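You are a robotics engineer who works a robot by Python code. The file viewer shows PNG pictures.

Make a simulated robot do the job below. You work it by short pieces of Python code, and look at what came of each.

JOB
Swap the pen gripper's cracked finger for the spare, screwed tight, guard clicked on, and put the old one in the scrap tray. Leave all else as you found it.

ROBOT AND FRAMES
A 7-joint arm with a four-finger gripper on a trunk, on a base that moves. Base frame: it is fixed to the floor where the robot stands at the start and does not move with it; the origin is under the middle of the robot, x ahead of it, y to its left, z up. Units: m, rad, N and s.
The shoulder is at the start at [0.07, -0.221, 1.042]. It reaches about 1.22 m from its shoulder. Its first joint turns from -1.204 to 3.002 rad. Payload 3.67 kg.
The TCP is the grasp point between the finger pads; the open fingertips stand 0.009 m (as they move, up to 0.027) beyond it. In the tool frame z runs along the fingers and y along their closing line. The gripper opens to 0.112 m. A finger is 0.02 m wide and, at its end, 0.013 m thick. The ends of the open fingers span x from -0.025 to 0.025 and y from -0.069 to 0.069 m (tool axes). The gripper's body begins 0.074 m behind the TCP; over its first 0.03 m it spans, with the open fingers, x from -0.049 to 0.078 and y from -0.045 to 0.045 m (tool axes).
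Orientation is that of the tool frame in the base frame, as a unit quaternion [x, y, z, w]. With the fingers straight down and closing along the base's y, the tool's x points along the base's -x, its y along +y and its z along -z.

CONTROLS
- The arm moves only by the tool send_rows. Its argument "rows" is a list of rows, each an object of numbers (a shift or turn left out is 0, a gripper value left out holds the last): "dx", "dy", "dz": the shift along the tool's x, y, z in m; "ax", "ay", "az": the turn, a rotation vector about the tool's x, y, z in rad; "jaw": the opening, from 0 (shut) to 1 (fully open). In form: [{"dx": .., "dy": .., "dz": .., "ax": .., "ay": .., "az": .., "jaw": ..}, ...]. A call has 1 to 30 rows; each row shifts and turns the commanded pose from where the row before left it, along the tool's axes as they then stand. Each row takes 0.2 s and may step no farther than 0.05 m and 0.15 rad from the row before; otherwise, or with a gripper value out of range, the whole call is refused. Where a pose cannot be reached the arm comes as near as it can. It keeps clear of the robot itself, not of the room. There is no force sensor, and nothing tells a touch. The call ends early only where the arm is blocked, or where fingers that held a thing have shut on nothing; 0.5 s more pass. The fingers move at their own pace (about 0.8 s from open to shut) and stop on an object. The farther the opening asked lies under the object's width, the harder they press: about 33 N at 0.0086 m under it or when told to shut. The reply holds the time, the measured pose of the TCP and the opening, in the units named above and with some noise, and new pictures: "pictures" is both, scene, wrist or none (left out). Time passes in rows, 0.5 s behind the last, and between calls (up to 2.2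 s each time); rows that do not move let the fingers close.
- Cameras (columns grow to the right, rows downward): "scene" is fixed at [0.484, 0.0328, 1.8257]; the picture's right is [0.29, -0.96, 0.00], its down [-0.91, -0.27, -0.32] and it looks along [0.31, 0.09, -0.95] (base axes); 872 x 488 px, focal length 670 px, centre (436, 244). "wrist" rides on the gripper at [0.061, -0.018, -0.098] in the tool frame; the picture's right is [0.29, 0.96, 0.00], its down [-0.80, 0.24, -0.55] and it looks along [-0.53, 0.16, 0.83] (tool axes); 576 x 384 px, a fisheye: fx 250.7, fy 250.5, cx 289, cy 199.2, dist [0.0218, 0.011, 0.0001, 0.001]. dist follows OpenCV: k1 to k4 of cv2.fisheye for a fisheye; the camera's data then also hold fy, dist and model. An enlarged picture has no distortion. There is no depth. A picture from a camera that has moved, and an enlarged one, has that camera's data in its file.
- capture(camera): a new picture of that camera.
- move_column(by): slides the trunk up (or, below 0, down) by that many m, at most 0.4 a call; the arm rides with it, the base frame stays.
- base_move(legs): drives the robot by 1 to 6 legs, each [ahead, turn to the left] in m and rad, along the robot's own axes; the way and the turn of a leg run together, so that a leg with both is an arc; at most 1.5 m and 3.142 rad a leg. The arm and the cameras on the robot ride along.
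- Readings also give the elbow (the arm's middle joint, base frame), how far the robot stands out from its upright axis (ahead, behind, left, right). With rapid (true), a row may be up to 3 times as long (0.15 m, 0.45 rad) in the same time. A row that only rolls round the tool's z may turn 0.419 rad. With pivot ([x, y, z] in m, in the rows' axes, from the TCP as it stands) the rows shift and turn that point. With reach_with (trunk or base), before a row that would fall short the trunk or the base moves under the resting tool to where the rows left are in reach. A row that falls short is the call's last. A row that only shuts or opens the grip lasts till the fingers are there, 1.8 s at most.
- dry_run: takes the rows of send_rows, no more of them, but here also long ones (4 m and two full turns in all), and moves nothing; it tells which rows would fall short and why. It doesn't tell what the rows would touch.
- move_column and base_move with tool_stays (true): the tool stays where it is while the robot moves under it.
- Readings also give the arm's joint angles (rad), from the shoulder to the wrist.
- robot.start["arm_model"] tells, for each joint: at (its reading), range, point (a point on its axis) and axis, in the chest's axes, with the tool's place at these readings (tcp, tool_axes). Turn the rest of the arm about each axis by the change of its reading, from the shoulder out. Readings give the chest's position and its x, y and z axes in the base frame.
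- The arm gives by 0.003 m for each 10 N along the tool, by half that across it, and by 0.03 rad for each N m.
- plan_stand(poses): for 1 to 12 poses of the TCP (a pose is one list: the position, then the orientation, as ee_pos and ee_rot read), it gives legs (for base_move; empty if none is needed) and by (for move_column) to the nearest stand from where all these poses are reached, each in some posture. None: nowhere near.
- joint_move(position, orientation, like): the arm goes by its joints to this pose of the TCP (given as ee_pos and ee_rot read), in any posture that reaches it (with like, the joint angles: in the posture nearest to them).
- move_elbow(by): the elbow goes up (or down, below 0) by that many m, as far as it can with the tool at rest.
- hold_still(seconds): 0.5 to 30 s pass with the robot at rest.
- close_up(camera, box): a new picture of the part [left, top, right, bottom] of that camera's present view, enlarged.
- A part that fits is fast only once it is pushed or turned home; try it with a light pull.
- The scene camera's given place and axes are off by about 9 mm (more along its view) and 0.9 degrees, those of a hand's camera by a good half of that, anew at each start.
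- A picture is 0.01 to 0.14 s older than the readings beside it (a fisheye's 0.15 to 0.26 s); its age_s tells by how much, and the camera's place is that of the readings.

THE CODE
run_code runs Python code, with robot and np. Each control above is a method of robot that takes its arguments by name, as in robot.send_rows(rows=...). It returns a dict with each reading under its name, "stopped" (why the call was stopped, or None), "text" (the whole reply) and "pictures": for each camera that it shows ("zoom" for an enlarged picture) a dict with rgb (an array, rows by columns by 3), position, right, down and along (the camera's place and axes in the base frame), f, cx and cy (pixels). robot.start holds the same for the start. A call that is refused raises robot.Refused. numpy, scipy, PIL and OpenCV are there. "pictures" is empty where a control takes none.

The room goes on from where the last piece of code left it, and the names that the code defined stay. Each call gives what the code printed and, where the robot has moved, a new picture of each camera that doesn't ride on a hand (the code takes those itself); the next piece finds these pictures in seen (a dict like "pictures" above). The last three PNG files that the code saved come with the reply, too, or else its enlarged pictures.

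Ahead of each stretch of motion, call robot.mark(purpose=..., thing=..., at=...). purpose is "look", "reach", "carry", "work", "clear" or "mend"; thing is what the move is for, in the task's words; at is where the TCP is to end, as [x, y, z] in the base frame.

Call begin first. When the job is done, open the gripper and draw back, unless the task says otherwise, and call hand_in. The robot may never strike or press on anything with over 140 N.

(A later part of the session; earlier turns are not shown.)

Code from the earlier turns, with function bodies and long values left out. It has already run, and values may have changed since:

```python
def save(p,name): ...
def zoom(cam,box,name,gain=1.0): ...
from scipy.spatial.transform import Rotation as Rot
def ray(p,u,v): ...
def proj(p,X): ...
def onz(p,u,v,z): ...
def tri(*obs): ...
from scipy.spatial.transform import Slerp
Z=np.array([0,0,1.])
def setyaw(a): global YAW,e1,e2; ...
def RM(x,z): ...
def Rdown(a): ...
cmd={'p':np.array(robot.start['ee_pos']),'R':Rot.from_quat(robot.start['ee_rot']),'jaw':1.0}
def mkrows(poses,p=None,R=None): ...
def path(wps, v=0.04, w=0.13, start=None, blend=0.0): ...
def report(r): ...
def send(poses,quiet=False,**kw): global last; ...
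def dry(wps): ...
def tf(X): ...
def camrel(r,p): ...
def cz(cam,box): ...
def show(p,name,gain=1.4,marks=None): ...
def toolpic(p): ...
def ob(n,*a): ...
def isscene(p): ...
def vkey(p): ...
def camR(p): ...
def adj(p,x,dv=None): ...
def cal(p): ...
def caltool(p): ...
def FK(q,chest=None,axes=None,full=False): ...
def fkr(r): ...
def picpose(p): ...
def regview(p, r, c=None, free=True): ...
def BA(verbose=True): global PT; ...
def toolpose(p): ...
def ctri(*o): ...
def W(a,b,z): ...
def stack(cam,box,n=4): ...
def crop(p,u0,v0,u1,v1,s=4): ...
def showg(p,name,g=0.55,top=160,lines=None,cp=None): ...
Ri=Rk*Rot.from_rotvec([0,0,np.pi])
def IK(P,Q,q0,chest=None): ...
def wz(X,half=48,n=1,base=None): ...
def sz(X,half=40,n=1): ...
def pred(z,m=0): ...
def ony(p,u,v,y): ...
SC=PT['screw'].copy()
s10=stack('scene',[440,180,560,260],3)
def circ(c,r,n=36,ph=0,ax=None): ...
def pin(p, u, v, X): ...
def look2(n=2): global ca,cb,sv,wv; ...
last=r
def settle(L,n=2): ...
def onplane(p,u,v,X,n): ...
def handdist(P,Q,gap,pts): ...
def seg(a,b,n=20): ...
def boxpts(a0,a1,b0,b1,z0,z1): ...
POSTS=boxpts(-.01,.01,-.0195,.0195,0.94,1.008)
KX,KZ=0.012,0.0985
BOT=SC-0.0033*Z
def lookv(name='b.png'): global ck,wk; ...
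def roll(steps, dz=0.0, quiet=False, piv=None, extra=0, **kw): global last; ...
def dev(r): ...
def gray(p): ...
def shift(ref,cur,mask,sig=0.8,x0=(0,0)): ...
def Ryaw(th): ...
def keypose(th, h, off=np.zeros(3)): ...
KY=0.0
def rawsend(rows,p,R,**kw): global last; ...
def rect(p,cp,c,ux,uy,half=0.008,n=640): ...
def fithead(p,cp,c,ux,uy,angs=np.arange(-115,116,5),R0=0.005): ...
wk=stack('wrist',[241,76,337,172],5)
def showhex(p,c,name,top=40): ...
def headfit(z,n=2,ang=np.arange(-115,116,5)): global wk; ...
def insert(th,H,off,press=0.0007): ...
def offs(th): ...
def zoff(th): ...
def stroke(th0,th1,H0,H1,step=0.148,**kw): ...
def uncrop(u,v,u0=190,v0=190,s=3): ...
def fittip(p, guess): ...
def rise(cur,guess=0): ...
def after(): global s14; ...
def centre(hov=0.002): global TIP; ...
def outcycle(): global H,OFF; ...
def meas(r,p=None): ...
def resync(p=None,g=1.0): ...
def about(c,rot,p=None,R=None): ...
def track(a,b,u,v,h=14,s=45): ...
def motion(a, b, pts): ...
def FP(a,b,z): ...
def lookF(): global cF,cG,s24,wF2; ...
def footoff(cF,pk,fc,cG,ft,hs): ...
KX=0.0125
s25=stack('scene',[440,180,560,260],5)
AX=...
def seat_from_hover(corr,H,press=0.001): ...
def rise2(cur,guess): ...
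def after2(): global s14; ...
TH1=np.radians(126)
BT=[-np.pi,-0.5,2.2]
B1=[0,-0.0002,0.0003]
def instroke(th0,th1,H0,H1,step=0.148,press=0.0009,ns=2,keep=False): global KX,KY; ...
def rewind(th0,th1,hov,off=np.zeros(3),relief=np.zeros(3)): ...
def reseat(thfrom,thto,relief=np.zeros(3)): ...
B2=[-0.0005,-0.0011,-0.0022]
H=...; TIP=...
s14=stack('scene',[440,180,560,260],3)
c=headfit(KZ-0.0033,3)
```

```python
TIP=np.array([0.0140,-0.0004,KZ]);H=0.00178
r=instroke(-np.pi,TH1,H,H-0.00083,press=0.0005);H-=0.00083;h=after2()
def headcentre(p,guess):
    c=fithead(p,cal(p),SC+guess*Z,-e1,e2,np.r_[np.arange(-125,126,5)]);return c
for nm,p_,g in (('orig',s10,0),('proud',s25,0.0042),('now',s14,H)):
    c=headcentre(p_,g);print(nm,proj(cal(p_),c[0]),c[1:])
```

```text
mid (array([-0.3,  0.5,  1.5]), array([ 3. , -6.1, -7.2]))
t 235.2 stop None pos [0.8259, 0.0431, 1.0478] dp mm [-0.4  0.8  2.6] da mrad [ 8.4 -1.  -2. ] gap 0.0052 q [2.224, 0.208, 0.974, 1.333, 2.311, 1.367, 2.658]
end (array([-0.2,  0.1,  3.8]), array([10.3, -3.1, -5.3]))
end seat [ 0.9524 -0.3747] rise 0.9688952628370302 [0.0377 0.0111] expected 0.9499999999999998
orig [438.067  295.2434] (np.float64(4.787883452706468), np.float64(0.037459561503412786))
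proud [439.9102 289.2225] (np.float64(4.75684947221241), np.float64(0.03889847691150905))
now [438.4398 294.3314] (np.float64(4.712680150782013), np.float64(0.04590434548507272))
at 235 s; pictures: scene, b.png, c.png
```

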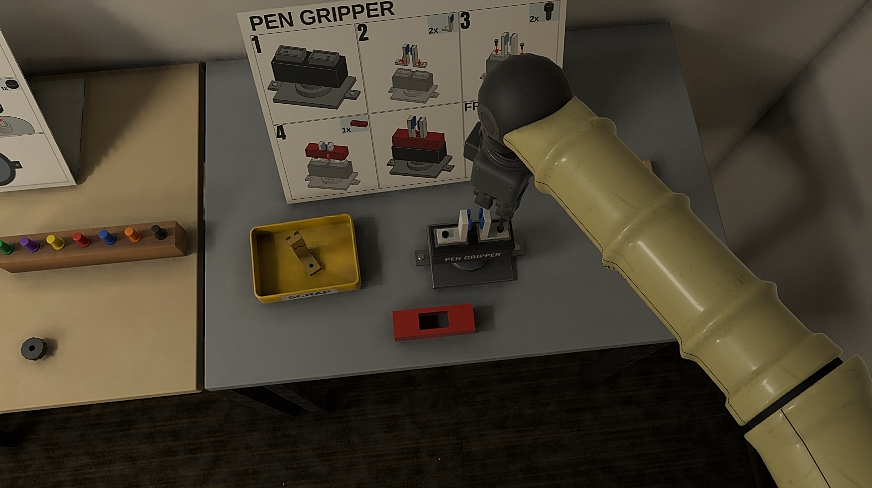

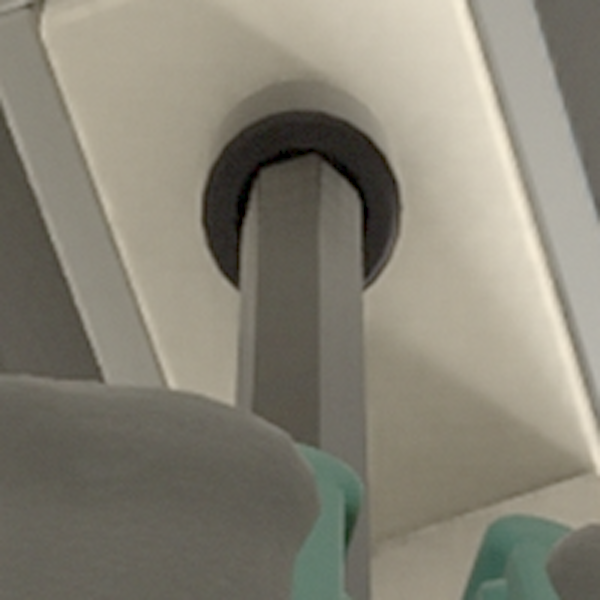

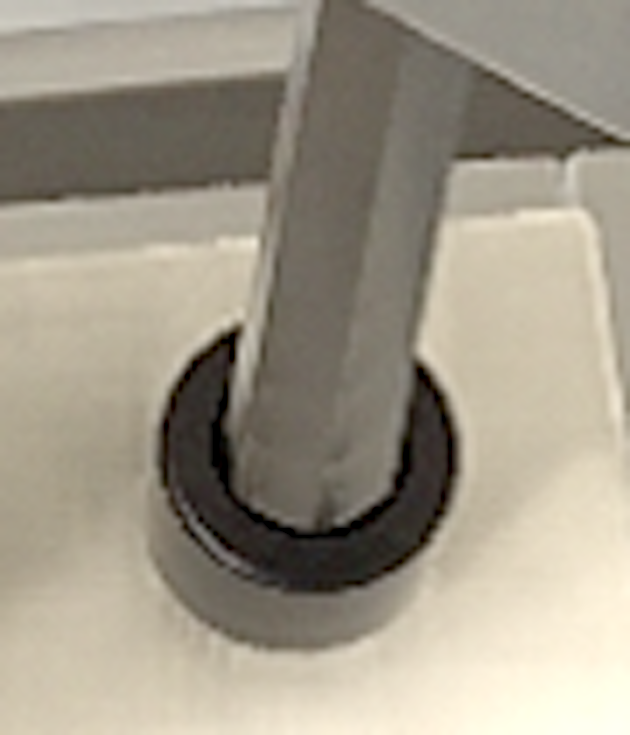

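```python
H=0.00065;TIP=np.array([0.0146,-0.0004,KZ]);KX=0.0146
r=rewind(TH1,-np.pi,H+0.002,-0.0008*e2+0.0003*e1,cmd['R'].apply([0.0002,-0.0003,0]));regview(r['pictures']['wrist'],r,cmd,free=False);print(dev(r))
hov=meas(r,r['pictures']['wrist'])[2]-KZ-SC[2]-H;print('hov',hov)
c=headfit(KZ+hov,3);t_,sc=fittip(wk,TIP);print(c[0]*1e3,c[1:],t_*1e3,sc);ck=crop(wk,190,190,390,390,3);showg(ck,'b.png',0.55,120)
s26=stack('scene',[440,180,560,260],3);cb=crop(s26,395,230,485,335,7);showg(cb,'c.png',0.6,100)
wv=stack('wrist',[225,105,355,235],1);showg(wv,'a.png',0.55,160)
```

```text
t 239.8 stop None pos [0.8368, 0.0356, 1.0529] dp mm [ 0.5 -0.3  2.2] da mrad [-0.4  2.  -2.1] gap 0.0052 q [1.857, 0.309, 1.583, 1.299, 1.81, 1.74, -2.524]
(array([-0.6, -0.4,  1.9]), array([-1.3,  2. , -2.3]))
hov 0.003668556014373698
[ 14.7093  -0.1598 102.1686] (np.float64(4.73996149503752), np.float64(0.027155626830596802)) [14.55 -0.45 98.5 ] 0.9131498603881747
at 240 s; pictures: scene, b.png, c.png, a.png
```

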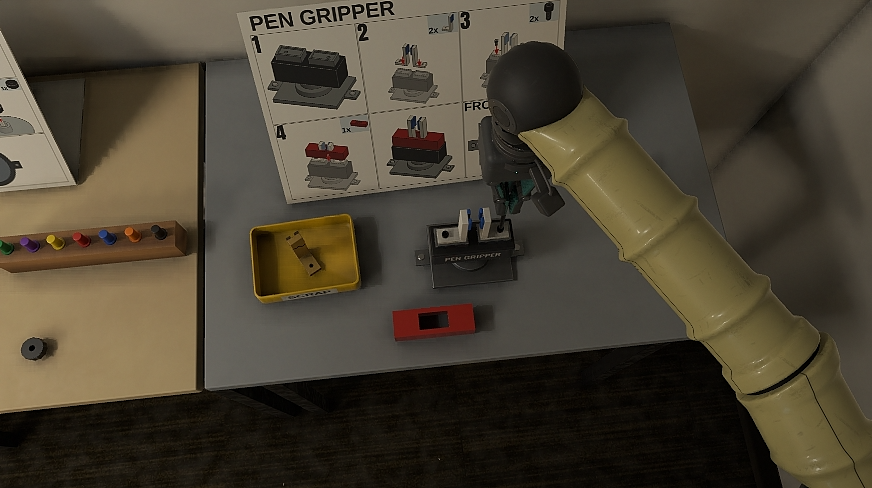

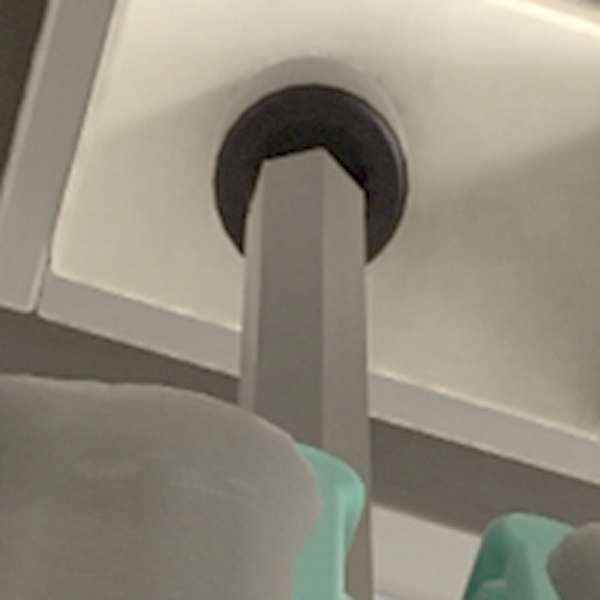

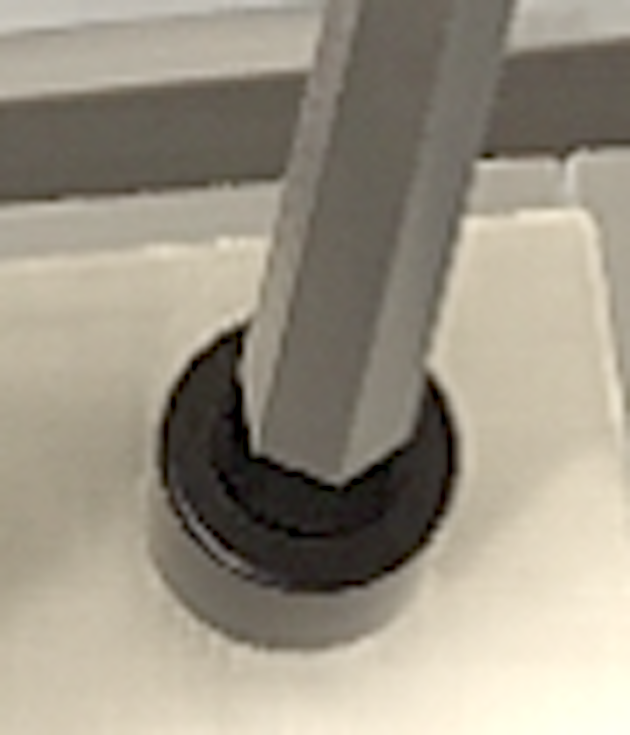

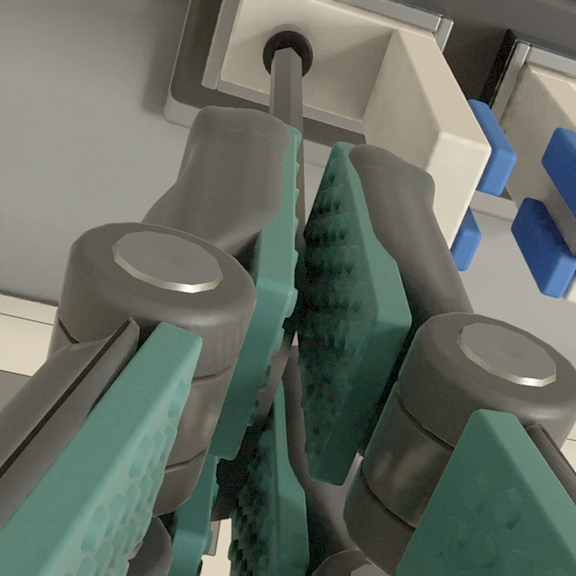

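```python
TIP=t_;resync(wk,0.9);corr=cmd['R'].apply(np.r_[(c[0]-TIP)[:2],0])+0.0001*e2
ok=seat_from_hover(corr,H,0.0012)
print(ok,meas(last)[2]-(SC[2]+H+KZ-0.0033))
if ok:
    thc=0.0
    r=instroke(-np.pi,thc,H,H-0.00048,press=0.0012);H-=0.00048;h=after2();print(meas(last,wk)[2]-(SC[2]+H+KZ-0.0033))
```

```text
resync mm [-0.1 -0.5  1.7]
t 240.9 stop None pos [0.8352, 0.035, 1.0454] dp mm [-0.7 -0.8  1.2] da mrad [-2.4  1.6 -4.1] gap 0.0052 q [1.852, 0.311, 1.578, 1.306, 1.806, 1.733, -2.52]
seat [ 0.3609 -0.2946] [4.715 0.02 ] (array([-0.3, -0.5,  1.6]), array([-3.2,  1.4, -3.6]))
True 0.00023447386321939767
t 245.8 stop None pos [0.8114, 0.0234, 1.0449] dp mm [1.9 0.2 1.2] da mrad [ 4.3 -1.2  4.1] gap 0.0052 q [2.04, 0.344, 1.302, 1.407, 2.021, 1.546, 0.599]
end (array([0.9, 0.2, 0.4]), array([ 5.1, -2.3,  2.8]))
end seat [ 0.1459 -0.4881] rise 0.7586008137191995 [-1.1029 -0.3255] expected 0.16999999999999996
-0.0002660860685868016
at 246 s; pictures: scene, b.png, c.png
```

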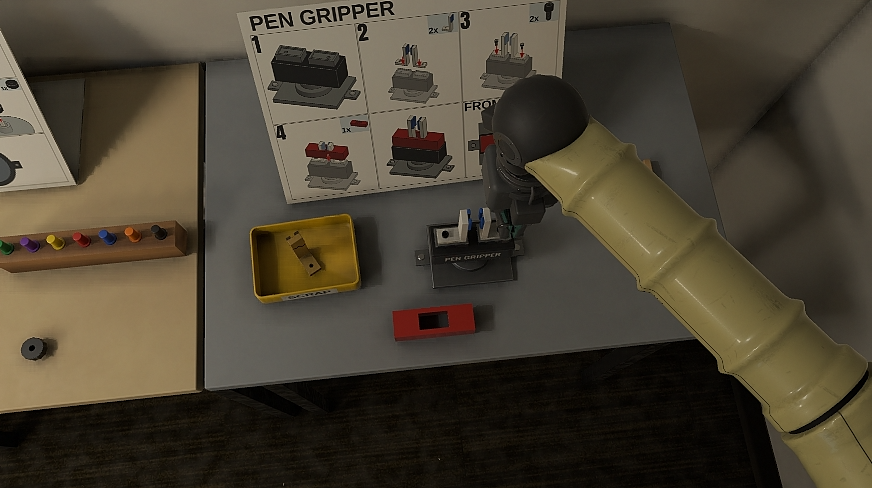

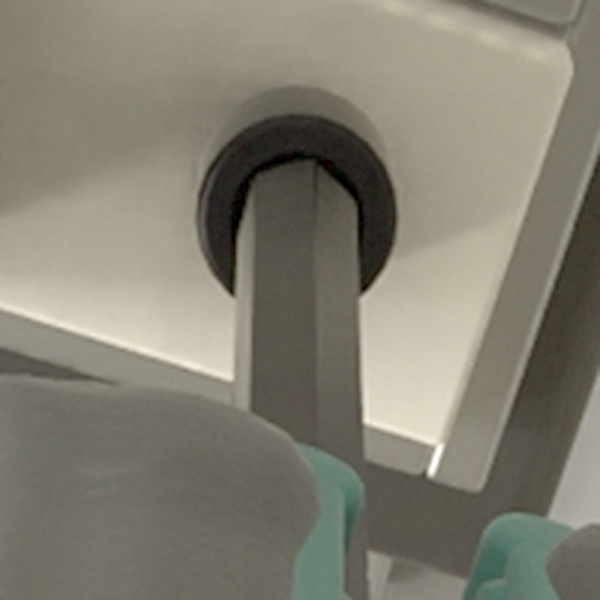

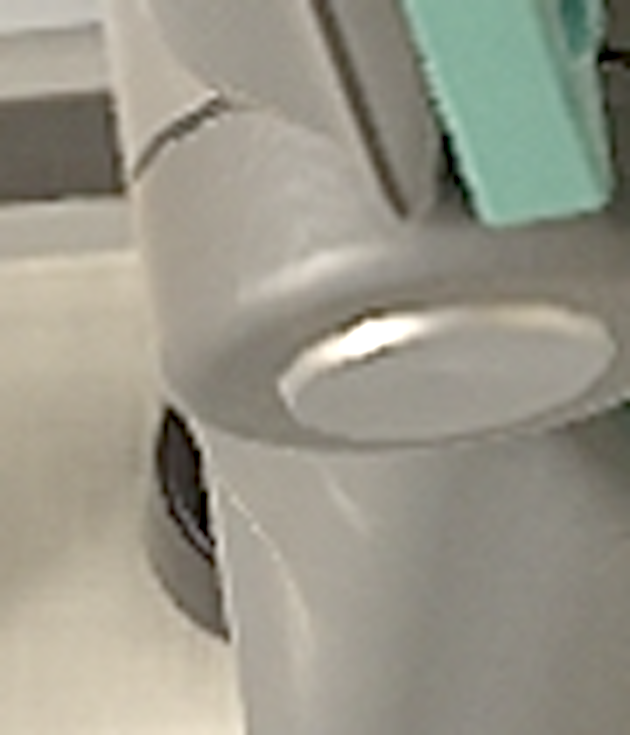

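```python
def turn(d,dz=0):
    c_=cmd['p']+cmd['R'].apply([KX,KY,KZ]);p,Q=about(c_,Rot.from_rotvec(-d*Z))
    r=send([[p+dz*Z,Q,None]],quiet=True)
    a=0.5*(dev(r)[1][2]+1e3*(Rot.from_quat(r['ee_rot'])*cmd['R'].inv()).as_rotvec()[2]);return r,a
while thc<np.radians(128):
    r,a=turn(0.09,-0.000015);thc+=0.09
    print(round(np.degrees(thc)),'windup',round(a,1),'gap',r['finger_gap'],dev(r))
    if a>13 or r['finger_gap']>0.0056 or r['stopped']:break
h=after2();wv=stack('wrist',[225,105,355,235],1);showg(wv,'a.png',0.55,160)
```

```text
5 windup -1.3 gap 0.0052 (array([0.7, 0.7, 1. ]), array([ 3.2, -5.5, -1.3]))
10 windup -0.2 gap 0.0052 (array([-0.2,  1.6,  1.8]), array([ 2.9, -7.8, -0.3]))
15 windup -0.2 gap 0.0052 (array([0.2, 1.9, 0.5]), array([-1.2, -4.7,  0.1]))
21 windup 0.7 gap 0.0052 (array([-0.2,  1.3,  1.1]), array([-1.3, -6.1, -0.1]))
26 windup -2.1 gap 0.0052 (array([0. , 1.6, 0.4]), array([ 1.1, -7.8, -1.6]))
31 windup -2.9 gap 0.0052 (array([0.5, 1.8, 0.9]), array([-1.2, -4.6, -3. ]))
36 windup -3.8 gap 0.0052 (array([0.1, 1.4, 0.7]), array([ 0.7, -6.5, -4.5]))
41 windup -3.4 gap 0.0052 (array([0.2, 2.3, 1. ]), array([-4.2, -0.6, -3. ]))
46 windup 0.4 gap 0.0052 (array([-0.4,  2. ,  1.6]), array([-3.7, -4.1,  0.1]))
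52 windup -0.0 gap 0.0052 (array([1.1, 1.5, 1.2]), array([ 0.6, -3.1, -0.5]))
57 windup -0.9 gap 0.0052 (array([0.3, 1.9, 1. ]), array([-1.9, -3.2, -0.4]))
62 windup -1.9 gap 0.0052 (array([0.5, 1.8, 0.9]), array([-2.6, -0. , -2.1]))
67 windup 2.1 gap 0.0052 (array([-0.1,  0.3,  2.2]), array([ 1.5, -2.6,  1.4]))
72 windup 1.0 gap 0.0052 (array([-0.3,  0.3,  2. ]), array([-0.5, -6. ,  1.3]))
77 windup 8.9 gap 0.0052 (array([-0.2,  0.3,  3.1]), array([-3. , -4. ,  8.7]))
83 windup 7.6 gap 0.0052 (array([-1.2,  0.1,  3.4]), array([ 4. , -1.4,  7.4]))
88 windup 6.0 gap 0.0052 (array([-0.7, -0.5,  2.8]), array([7. , 1.2, 5.7]))
93 windup 5.5 gap 0.0052 (array([-0.5, -0.8,  2.5]), array([6. , 0.9, 5.7]))
98 windup 9.0 gap 0.0052 (array([-0.7, -1. ,  4.3]), array([10.6, -8.5,  8.8]))
103 windup 13.9 gap 0.0052 (array([-0.4,  0.4,  2.5]), array([ 7.3, -0.8, 13.9]))
end seat [ 0.5897 -0.6441] rise 0.3731366419091495 [-0.034 -0.01 ] expected 0.16999999999999996
at 257 s; pictures: scene, b.png, c.png, a.png
```

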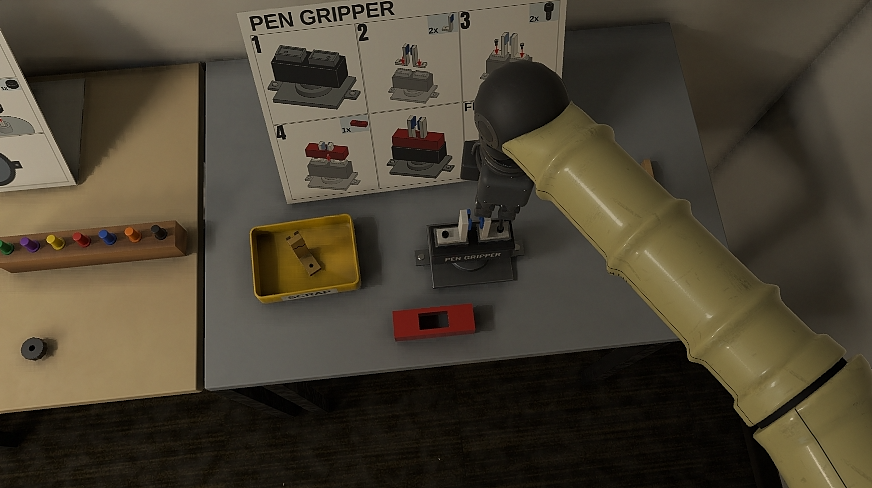

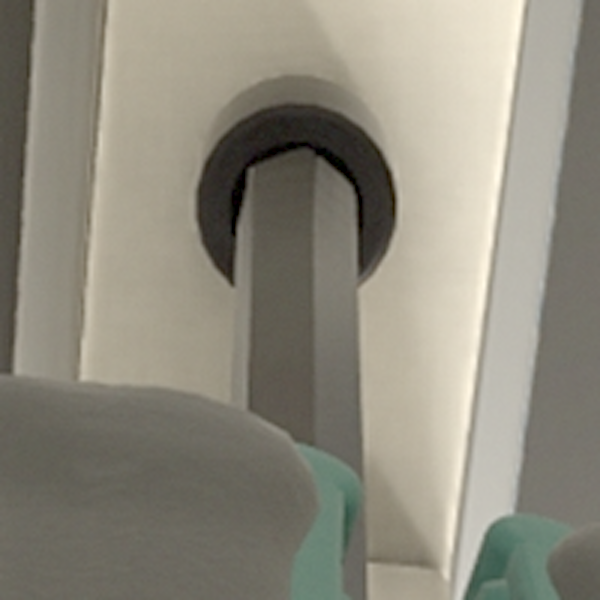

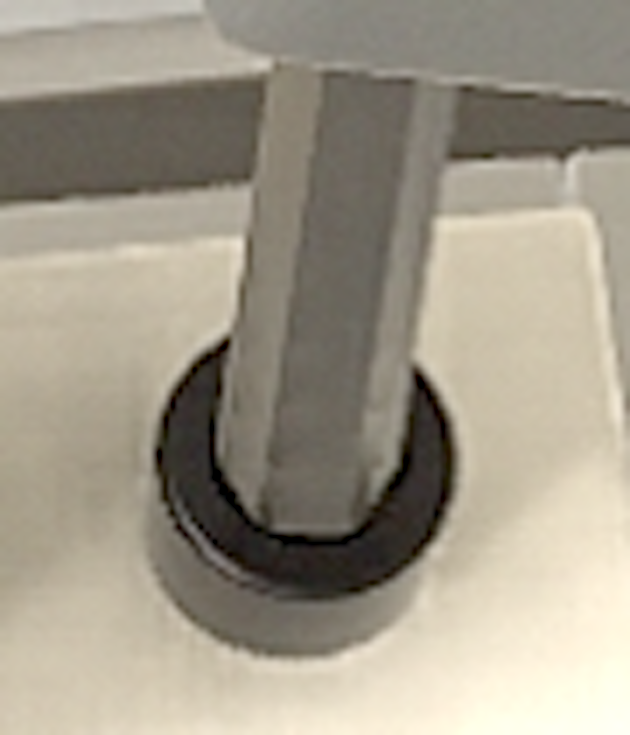

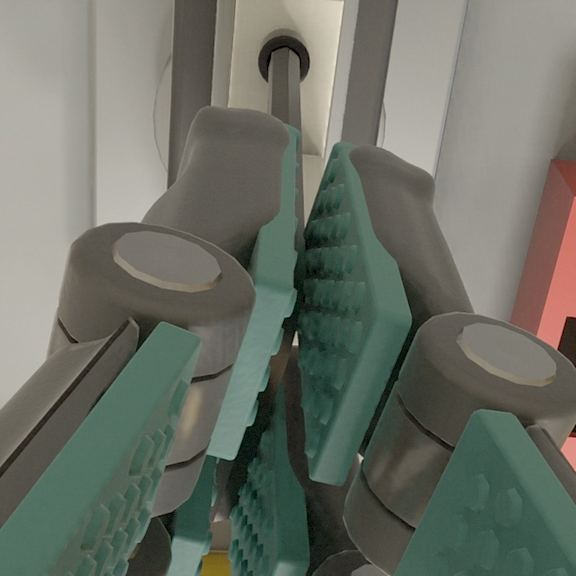

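```python
print(last['joint angles'],meas(last,wk)[2]-(SC[2]+KZ-0.0033))
first=True
while last['joint angles'][6]<2.88:
    r,a=turn(0.07,-0.0012 if first else 0);thc+=0.07;first=False
    print(round(np.degrees(thc)),'windup',round(a,1),'gap',r['finger_gap'],dev(r),round((meas(r)[2]-(SC[2]+KZ-0.0033))*1e3,1),r['joint angles'][6])
    if a>28 or r['finger_gap']>0.0056 or r['stopped']:break
h=after2();wv=stack('wrist',[225,105,355,235],1);showg(wv,'a.png',0.55,160)
```

```text
[2.178, 0.239, 1.058, 1.354, 2.231, 1.405, 2.293] 0.0004677906500845097
107 windup 18.9 gap 0.0052 (array([-0.5, -1. ,  4. ]), array([ 5.8, -3.8, 19.1])) 1.0 2.351
111 windup 18.5 gap 0.0055 (array([-1. , -0.1,  4. ]), array([ 2.5, -5. , 19. ])) 0.5 2.417
115 windup 21.0 gap 0.0055 (array([-1.7,  0.7,  4. ]), array([ 5.9, -4.1, 22. ])) 0.7 2.478
119 windup 22.8 gap 0.0055 (array([-1.6, -0.6,  4.6]), array([ 7.3, -3.2, 22. ])) 1.0 2.539
123 windup 22.0 gap 0.0055 (array([-0.9, -0.2,  3.9]), array([ 5.9, -5.4, 22.7])) 0.9 2.601
127 windup 23.3 gap 0.0055 (array([-1.2, -0.5,  4.2]), array([ 8.7, -7.4, 22.1])) 1.1 2.665
131 windup 31.7 gap 0.0055 (array([-1.1,  1. ,  2.4]), array([ 10.2, -10.4,  31.7])) -0.1 2.721
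end seat [ 0.5063 -0.5331] rise 0.40216701660059195 [-0.0481 -0.0142] expected 0.16999999999999996
at 261 s; pictures: scene, b.png, c.png, a.png
```

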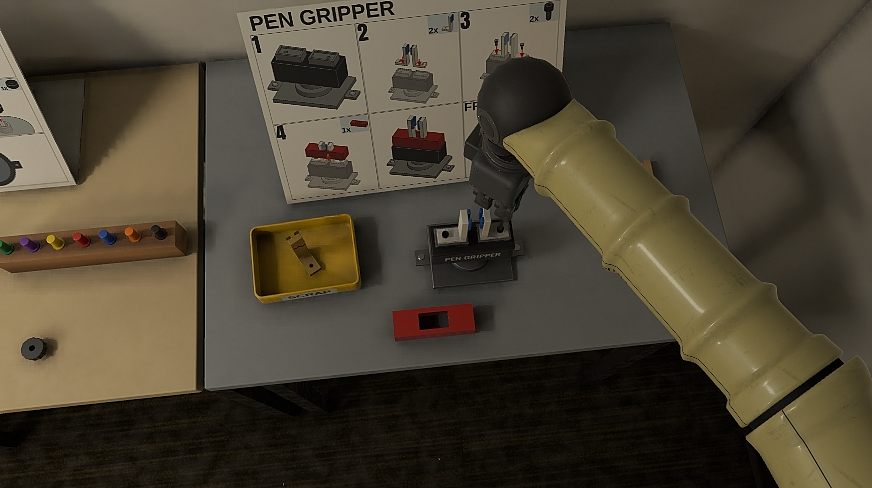

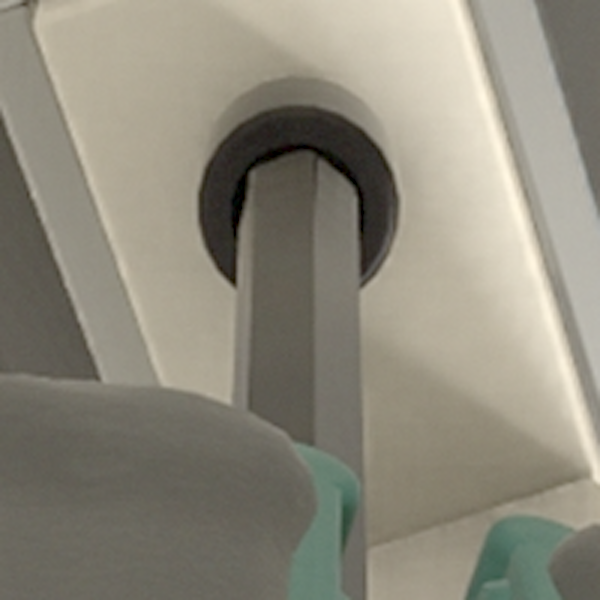

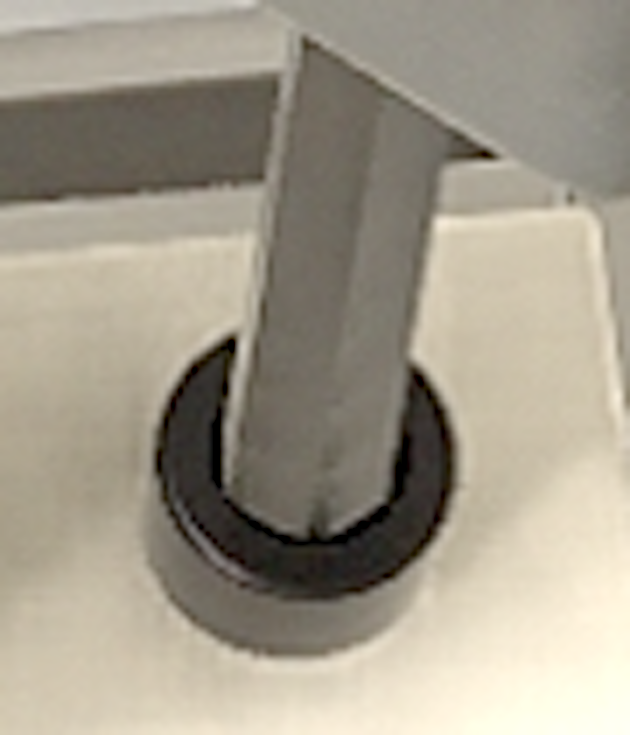

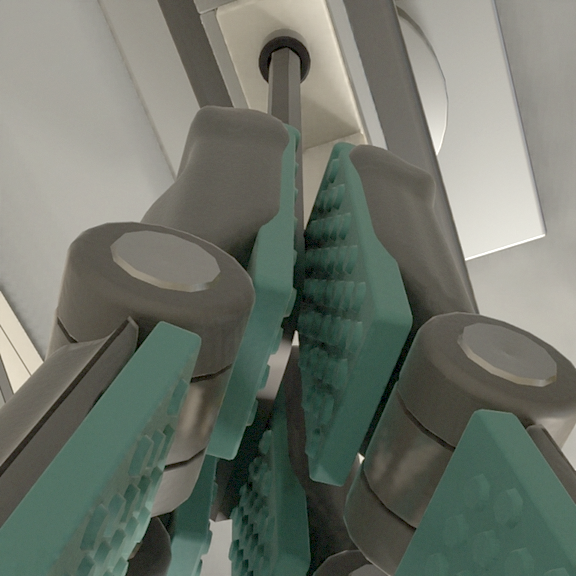

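```python
for i in range(4):
    r,a=turn(0.06);thc+=0.06
    print(round(np.degrees(thc)),'windup',round(a,1),'gap',r['finger_gap'],dev(r),round((meas(r)[2]-(SC[2]+KZ-0.0033))*1e3,1),r['joint angles'][6])
    if a>55 or r['finger_gap']>0.0066 or r['stopped'] or r['joint angles'][6]>2.93:break
h=after2();wv=stack('wrist',[225,105,355,235],1);showg(wv,'a.png',0.55,160);print(r['text'])
```

```text
135 windup 24.9 gap 0.0055 (array([-1.4,  0.4,  2.4]), array([ 5.1, -9.2, 25.4])) 0.5 2.78
138 windup 22.2 gap 0.0055 (array([-0.8,  0.3,  3. ]), array([ 6.2, -5.6, 22.1])) 0.4 2.833
142 windup 31.3 gap 0.0055 (array([-1. ,  0.7,  3.3]), array([ 6.8, -8.6, 32.5])) 0.6 2.878
145 windup 32.2 gap 0.0055 (array([-0.6, -0.5,  2.3]), array([  7.8, -11. ,  29.8])) 0.1 2.934
end seat [ 0.3686 -0.3667] rise 0.41263914343989816 [-0.0575 -0.017 ] expected 0.16999999999999996
time_s: 263.0
ee_pos: [0.8285, 0.0428, 1.0451]
ee_rot: [-0.498, 0.867, 0.0, 0.007]
finger_gap: 0.0055
joint angles: [2.241, 0.192, 0.93, 1.333, 2.34, 1.337, 2.934]
elbow: [0.4874, -0.2931, 1.3467]
joints allow a turn about the tool's z of: [0.349, -6.109]
trunk travel left (down, up): [-0.49, 0.35]
robot x, y, heading: [-0.0022, -0.0008, 0.002]
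stands out: [0.888, 0.28, 0.3, 0.388]
chest position: [0.0001, -0.0003, 1.0426]
chest axes: [[1.0, 0.0, 0.0002], [0.0, 1.0, 0.0005], [-0.0002, -0.0005, 1.0]]
at 263 s; pictures: scene, b.png, c.png, a.png
```

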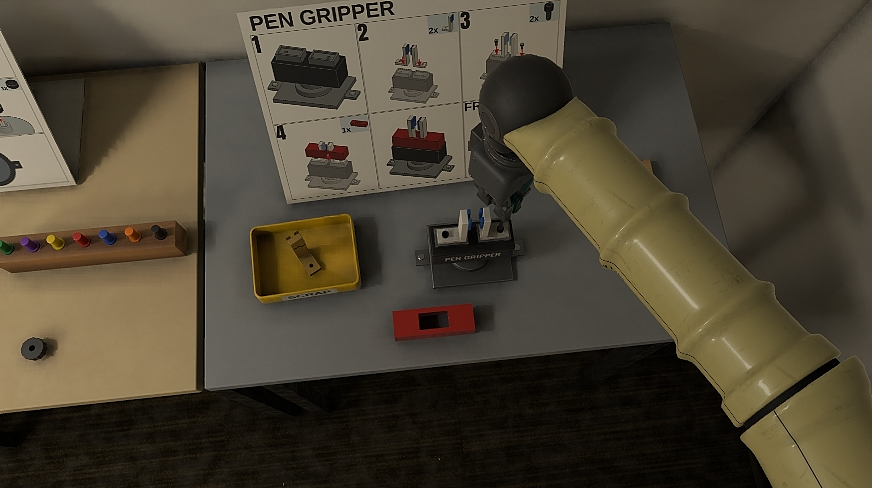

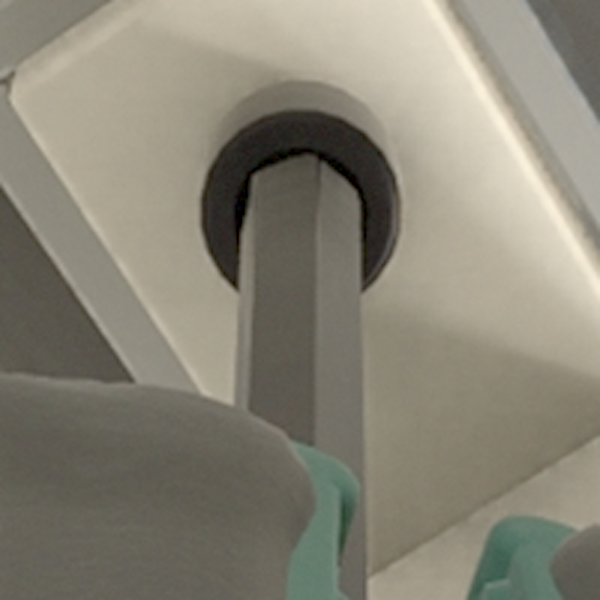

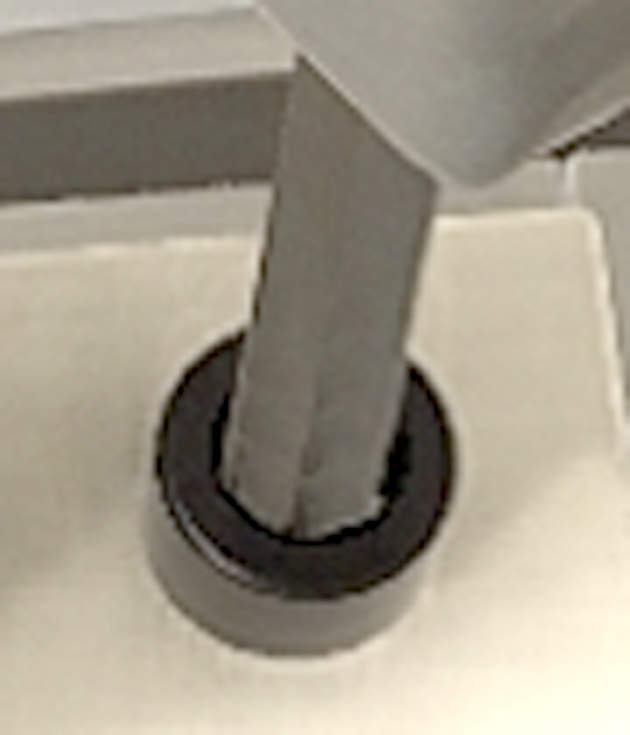

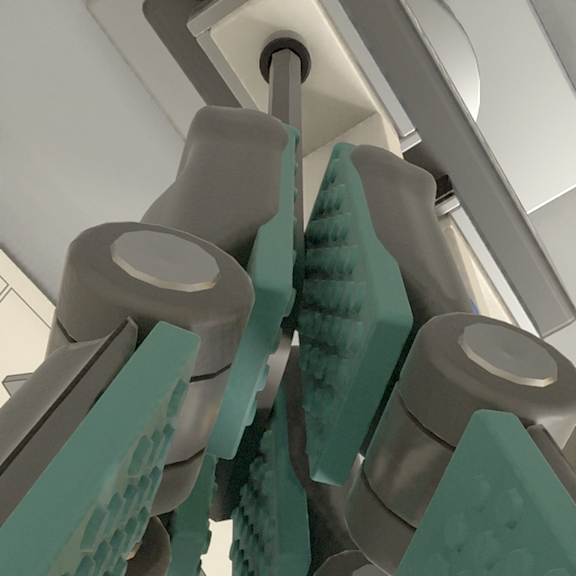

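```python
thS=np.radians(137)
robot.mark(purpose='carry',thing='hex key, reset for the grip that lays it on its rest',at=keypose(thS-np.radians(120),-0.0033)[0].tolist())
c_=cmd['p']+cmd['R'].apply([KX,KY,KZ]);p,Q=about(c_,Rot.from_rotvec((thc-thS)*Z))
H=0.0;thK=thS-np.radians(120);KX,KY=0.0149,-0.0006
L=[[p+0.0015*Z,Q,None],[p+0.003*Z,Q,None],[p+0.006*Z,Q,None],[p+0.012*Z,Q,None]]
for s in np.arange(1,16)/15:L.append([*keypose(thS+s*(thK-thS),0.006 if s<0.85 else 0.002,-0.001*e2),None])
r=send(settle(L),pictures='wrist');print(dev(r))
hov=meas(r,r['pictures']['wrist'])[2]-KZ-SC[2]-H;print('hov',hov)
TIP=np.array([KX,KY,KZ]);c=headfit(KZ+hov,5);t_,sc=fittip(wk,TIP);print(c[0]*1e3,c[1:],t_*1e3,sc);ck=crop(wk,190,190,390,390,3);showg(ck,'b.png',0.55,90);showhex(wk,c[0],'a.png',25)
```

```text
t 267.4 stop None pos [0.8064, 0.0287, 1.0512] dp mm [-1.6  1.2  1.2] da mrad [ 4.1 -1.8 -1.8] gap 0.0052 q [2.073, 0.328, 1.264, 1.405, 2.059, 1.527, 0.894]
(array([-2.1,  0.6,  0.1]), array([ 3.4, -2.2, -1. ]))
hov 0.0023181672434982037
[ 16.6436  -0.6839 100.8182] (np.float64(4.724745965891524), np.float64(0.02007660533587785)) [14.35 -0.8  98.5 ] 0.681133766497337
at 267 s; pictures: scene, b.png, a.png
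```

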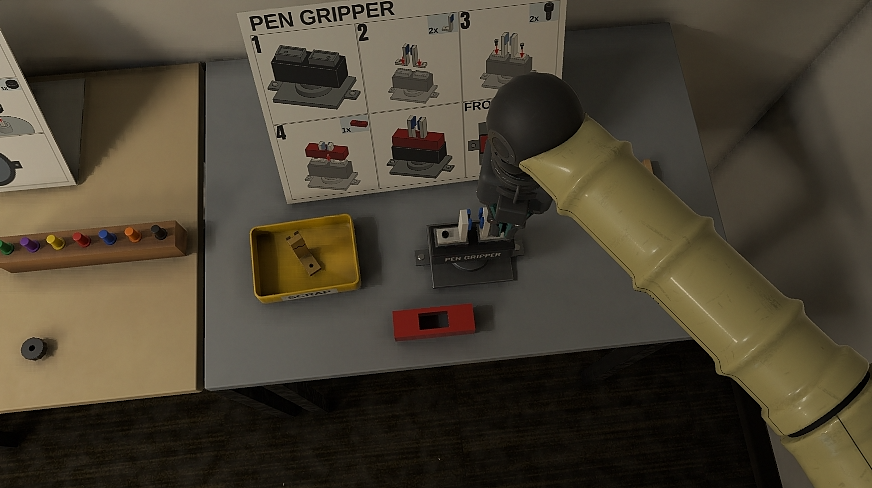

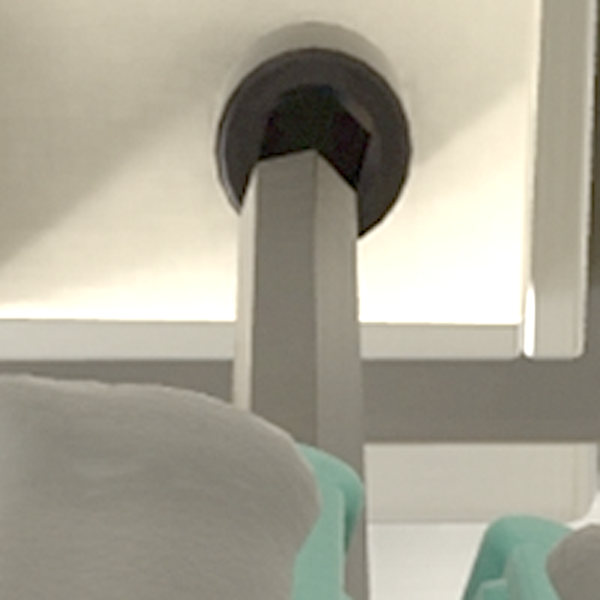

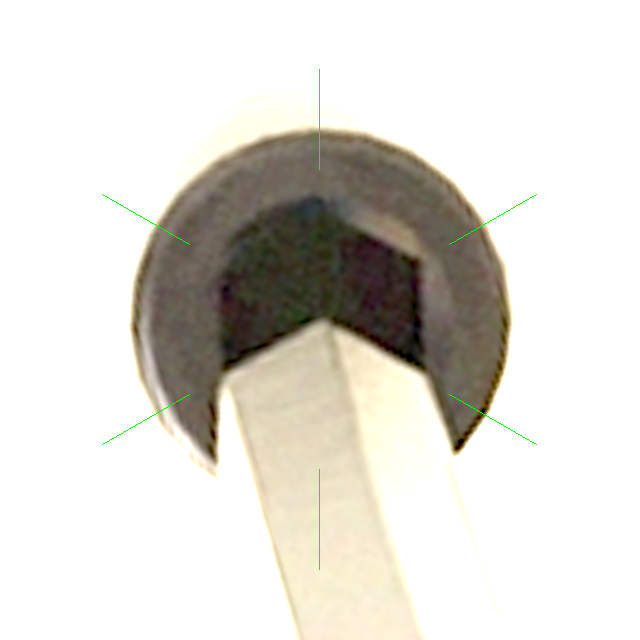

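```python
TIP=t_;resync(wk,0.8);corr=cmd['R'].apply(np.r_[(c[0]-TIP)[:2],0])
p=cmd['p']+corr;z0=SC[2]+KZ
r=send(settle([[np.r_[p[:2],z0+h],cmd['R'],None] for h in (0.002,0.0012,0.0,-0.002,-0.0045)],2))
c=headfit(KZ-0.0033);dz=meas(last,wk)[2]-(SC[2]+KZ-0.0033);print('seat',(c[0]-TIP)[:2]*1e3,c[1:],dev(r),dz);lookv()
YK=Rot.from_rotvec(-thK*Z);k1,k2=YK.apply(e1),YK.apply(e2)
if dz<0.0012 and np.linalg.norm((c[0]-TIP)[:2])<0.0008:
    L=[[*about(BOT+0.001*Z,Rot.from_rotvec(-np.radians(a)*k2)),None] for a in (1.0,2.0,3.0,3.0)]
    r=send(settle(L+[[L[-1][0],L[-1][1],0.225]],1))
    wv=stack('wrist',[225,95,355,235],1);showg(wv,'a.png',0.55,200)
```

```text
resync mm [-2.1  0.8  0.3]
t 268.8 stop None pos [0.8089, 0.0292, 1.0443] dp mm [0.3 0.9 0.8] da mrad [ 2.1 -1.9 -3.8] gap 0.0052 q [2.068, 0.326, 1.258, 1.401, 2.056, 1.522, 0.894]
seat [0.2481 0.045 ] (np.float64(4.73890439380052), np.float64(0.01771665014381618)) (array([ 0.5, -1.1,  0.8]), array([ 1.4, -1.5, -5.3])) -0.0003801683078554774
t 270.3 stop None pos [0.8038, 0.028, 1.0432] dp mm [0.2 0.2 0.6] da mrad [ 3.2  4.5 -1.7] gap 0.0251 q [2.072, 0.347, 1.267, 1.454, 2.012, 1.487, 0.927]
at 270 s; pictures: scene, b.png, a.png
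```

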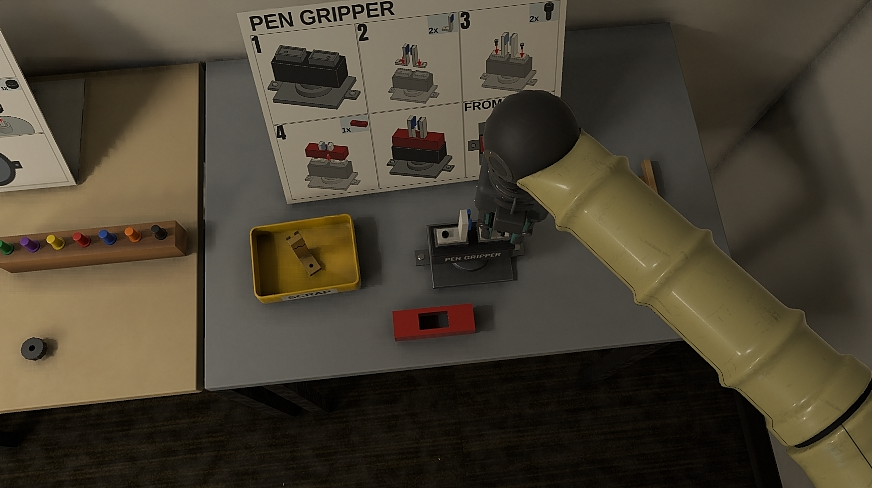

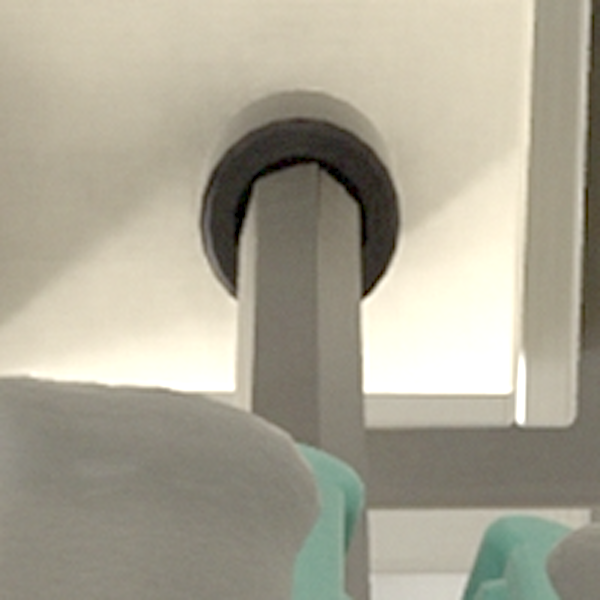

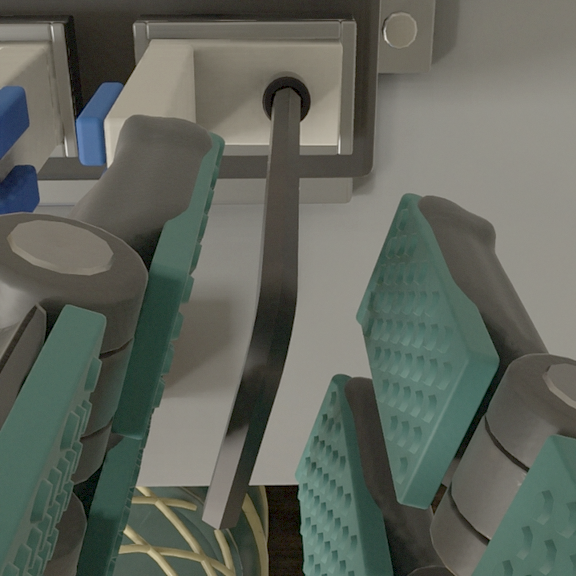

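```python
tipT=np.array([0.0319,0,0.068])
leanK=Rot.from_rotvec(-np.radians(4.7)*k2)
top=BOT+leanK.apply(0.091*Z);KEY=np.r_[seg(BOT,top,40),seg(top,top+leanK.apply(-0.033*k1))]
Ri2=Rot.from_rotvec(-np.radians(4.2)*k2)*YK*Ri;pI2=BOT-Ri2.apply(tipT)
robot.mark(purpose='reach',thing='hex key, leaning grip',at=pI2.tolist())
R0=cmd['R'];Rm=Slerp([0,1],Rot.concatenate([R0,Ri2]))
pmid=SC+YK.apply(W(-0.012,-0.085,1.071)-SC)
pth=path([(cmd['p']-R0.apply([0,0,0.04]),R0,None,0.02),(pmid,Rm(0.5),None),(pI2-0.024*k2+0.008*Z,Ri2,None),(pI2-0.014*k2+0.003*Z,Ri2,None,0.012)],w=0.14)
print([round(float(handdist(p,Q,0.025,KEY))*1e3-2.9,1) for p,Q,_ in pth],handdist(pI2,Ri2,0.025,KEY));print([round(float(handdist(p,Q,0.025,POSTS))*1e3,1) for p,Q,_ in pth],handdist(pI2,Ri2,0.025,POSTS))
d=robot.dry_run(rows=mkrows(pth));print(d['text'])
if min(handdist(p,Q,0.025,KEY) for p,Q,_ in pth)>0.006 and 'every row' in d['text']:
    r=send(settle(pth),pictures='wrist');regview(r['pictures']['wrist'],r,cmd);print(dev(r))
    wv=stack('wrist',[235,70,365,260],2);showg(wv,'a.png',0.55,160)
    s27=stack('scene',[440,180,560,260],2);showg(s27,'c.png',0.6,160)
```

```text
[8.8, 19.7, 15.6, 13.4, 12.9, 13.2, 14.3, 16.2, 19.0, 15.0, 11.4, 8.2, 7.1, 8.7, 11.9, 14.1, 9.1] 0.0072917087993381625
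[27.6, 47.6, 46.9, 46.6, 47.0, 47.9, 49.6, 51.9, 54.7, 50.9, 47.2, 43.6, 40.6, 38.3, 34.8, 31.0, 19.9] 0.007215953915390877
every row is in reach
t 274.4 stop None pos [0.8219, -0.0096, 1.019] dp mm [ 0.7 -0.3 -0.7] da mrad [-2.3 -2.4 -2.5] gap 0.0251 q [1.963, 0.632, 1.243, 1.541, 2.513, 0.965, 2.063]
(array([ 0.2, -0.6, -2.2]), array([-2.4, -2.8, -1.3]))
at 274 s; pictures: scene, a.png, c.png
```

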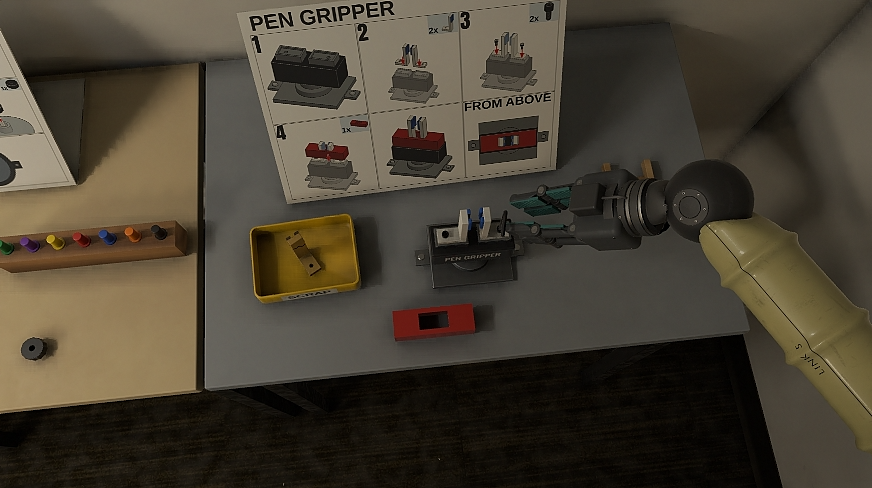

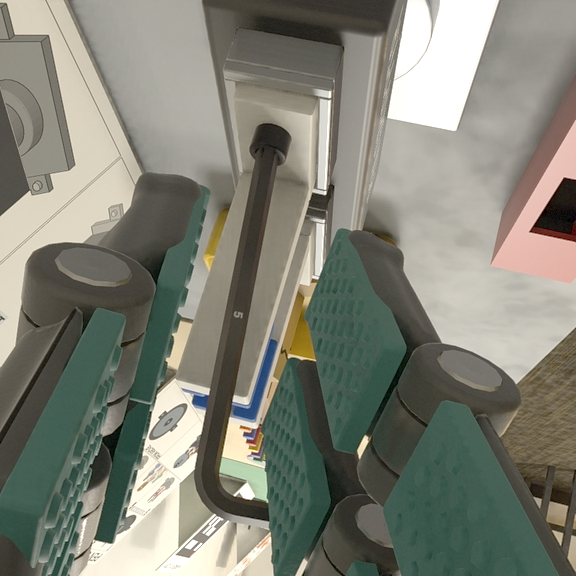

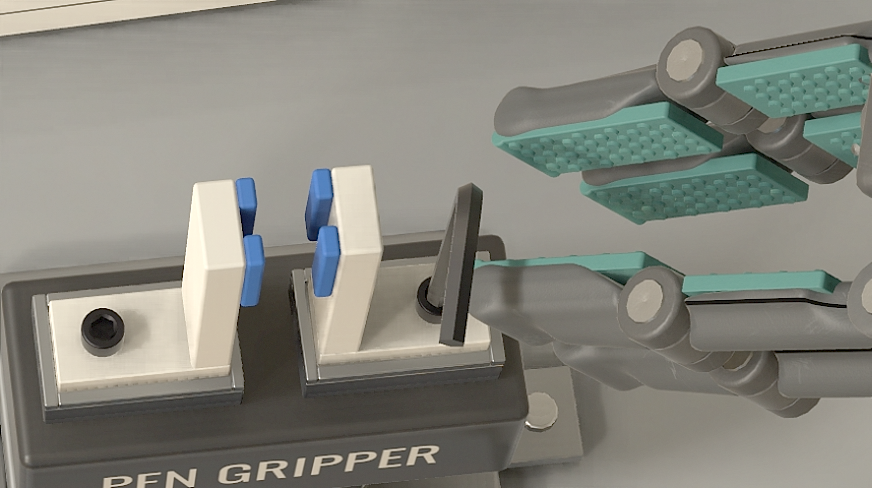

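```python
def kf(X): d=X-BOT;return np.array([d@k1,d@k2,d[2]])*1e3
E=onz(cal(s27),452,343,BOT[2]+0.088);M=onz(cal(s27),466.5,220,BOT[2]+0.090);print(kf(E),kf(M))
P,Q=toolpose(wv)
for uv in [(268,152),(238,314),(210,460)]:
    X=onplane(cal(wv),*uv,SC,k2);print(kf(X),Q.inv().apply(X-P)*1e3)
resync(wv,0.7)
lat=kf(M)[1]/90
side=Rot.from_rotvec(-lat*k1);print(side.apply(Z)@k2,lat)
Ri3=side*Ri2;pI3=BOT-Ri3.apply(tipT)
r=send(settle(path([(pI3,Ri3,None)],v=0.006)+[[pI3,Ri3,None],[pI3,Ri3,0.0]],1),pictures='wrist');print(dev(r))
wv=stack('wrist',[240,70,350,180],1);showg(wv,'a.png',0.55,160)
s28=stack('scene',[440,180,560,260],1);showg(s28,'c.png',0.6,160)
```

```text
[-42.0596  -0.7333  88.    ] [-16.1662   0.6614  90.    ]
[-0.0614 -0.      0.9293] [22.6684  0.5894 78.9256]
[-4.9289  0.     44.6322] [-8.3306  2.1692 47.7776]
[-8.6792  0.     80.2823] [-33.6062   3.2381  22.3809]
resync mm [ 0.4 -0.1 -1.1]
0.00734858156466904 0.007348647705532506
t 276.4 stop None pos [0.8199, 0.0054, 1.0182] dp mm [0.2 0.3 1.4] da mrad [ 1.5  3.9 -1.8] gap 0.0061 q [1.965, 0.611, 1.241, 1.539, 2.515, 0.955, 2.079]
(array([ 0.1, -0.6,  0.7]), array([ 2.8,  3.7, -1.6]))
at 276 s; pictures: scene, a.png, c.png
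```

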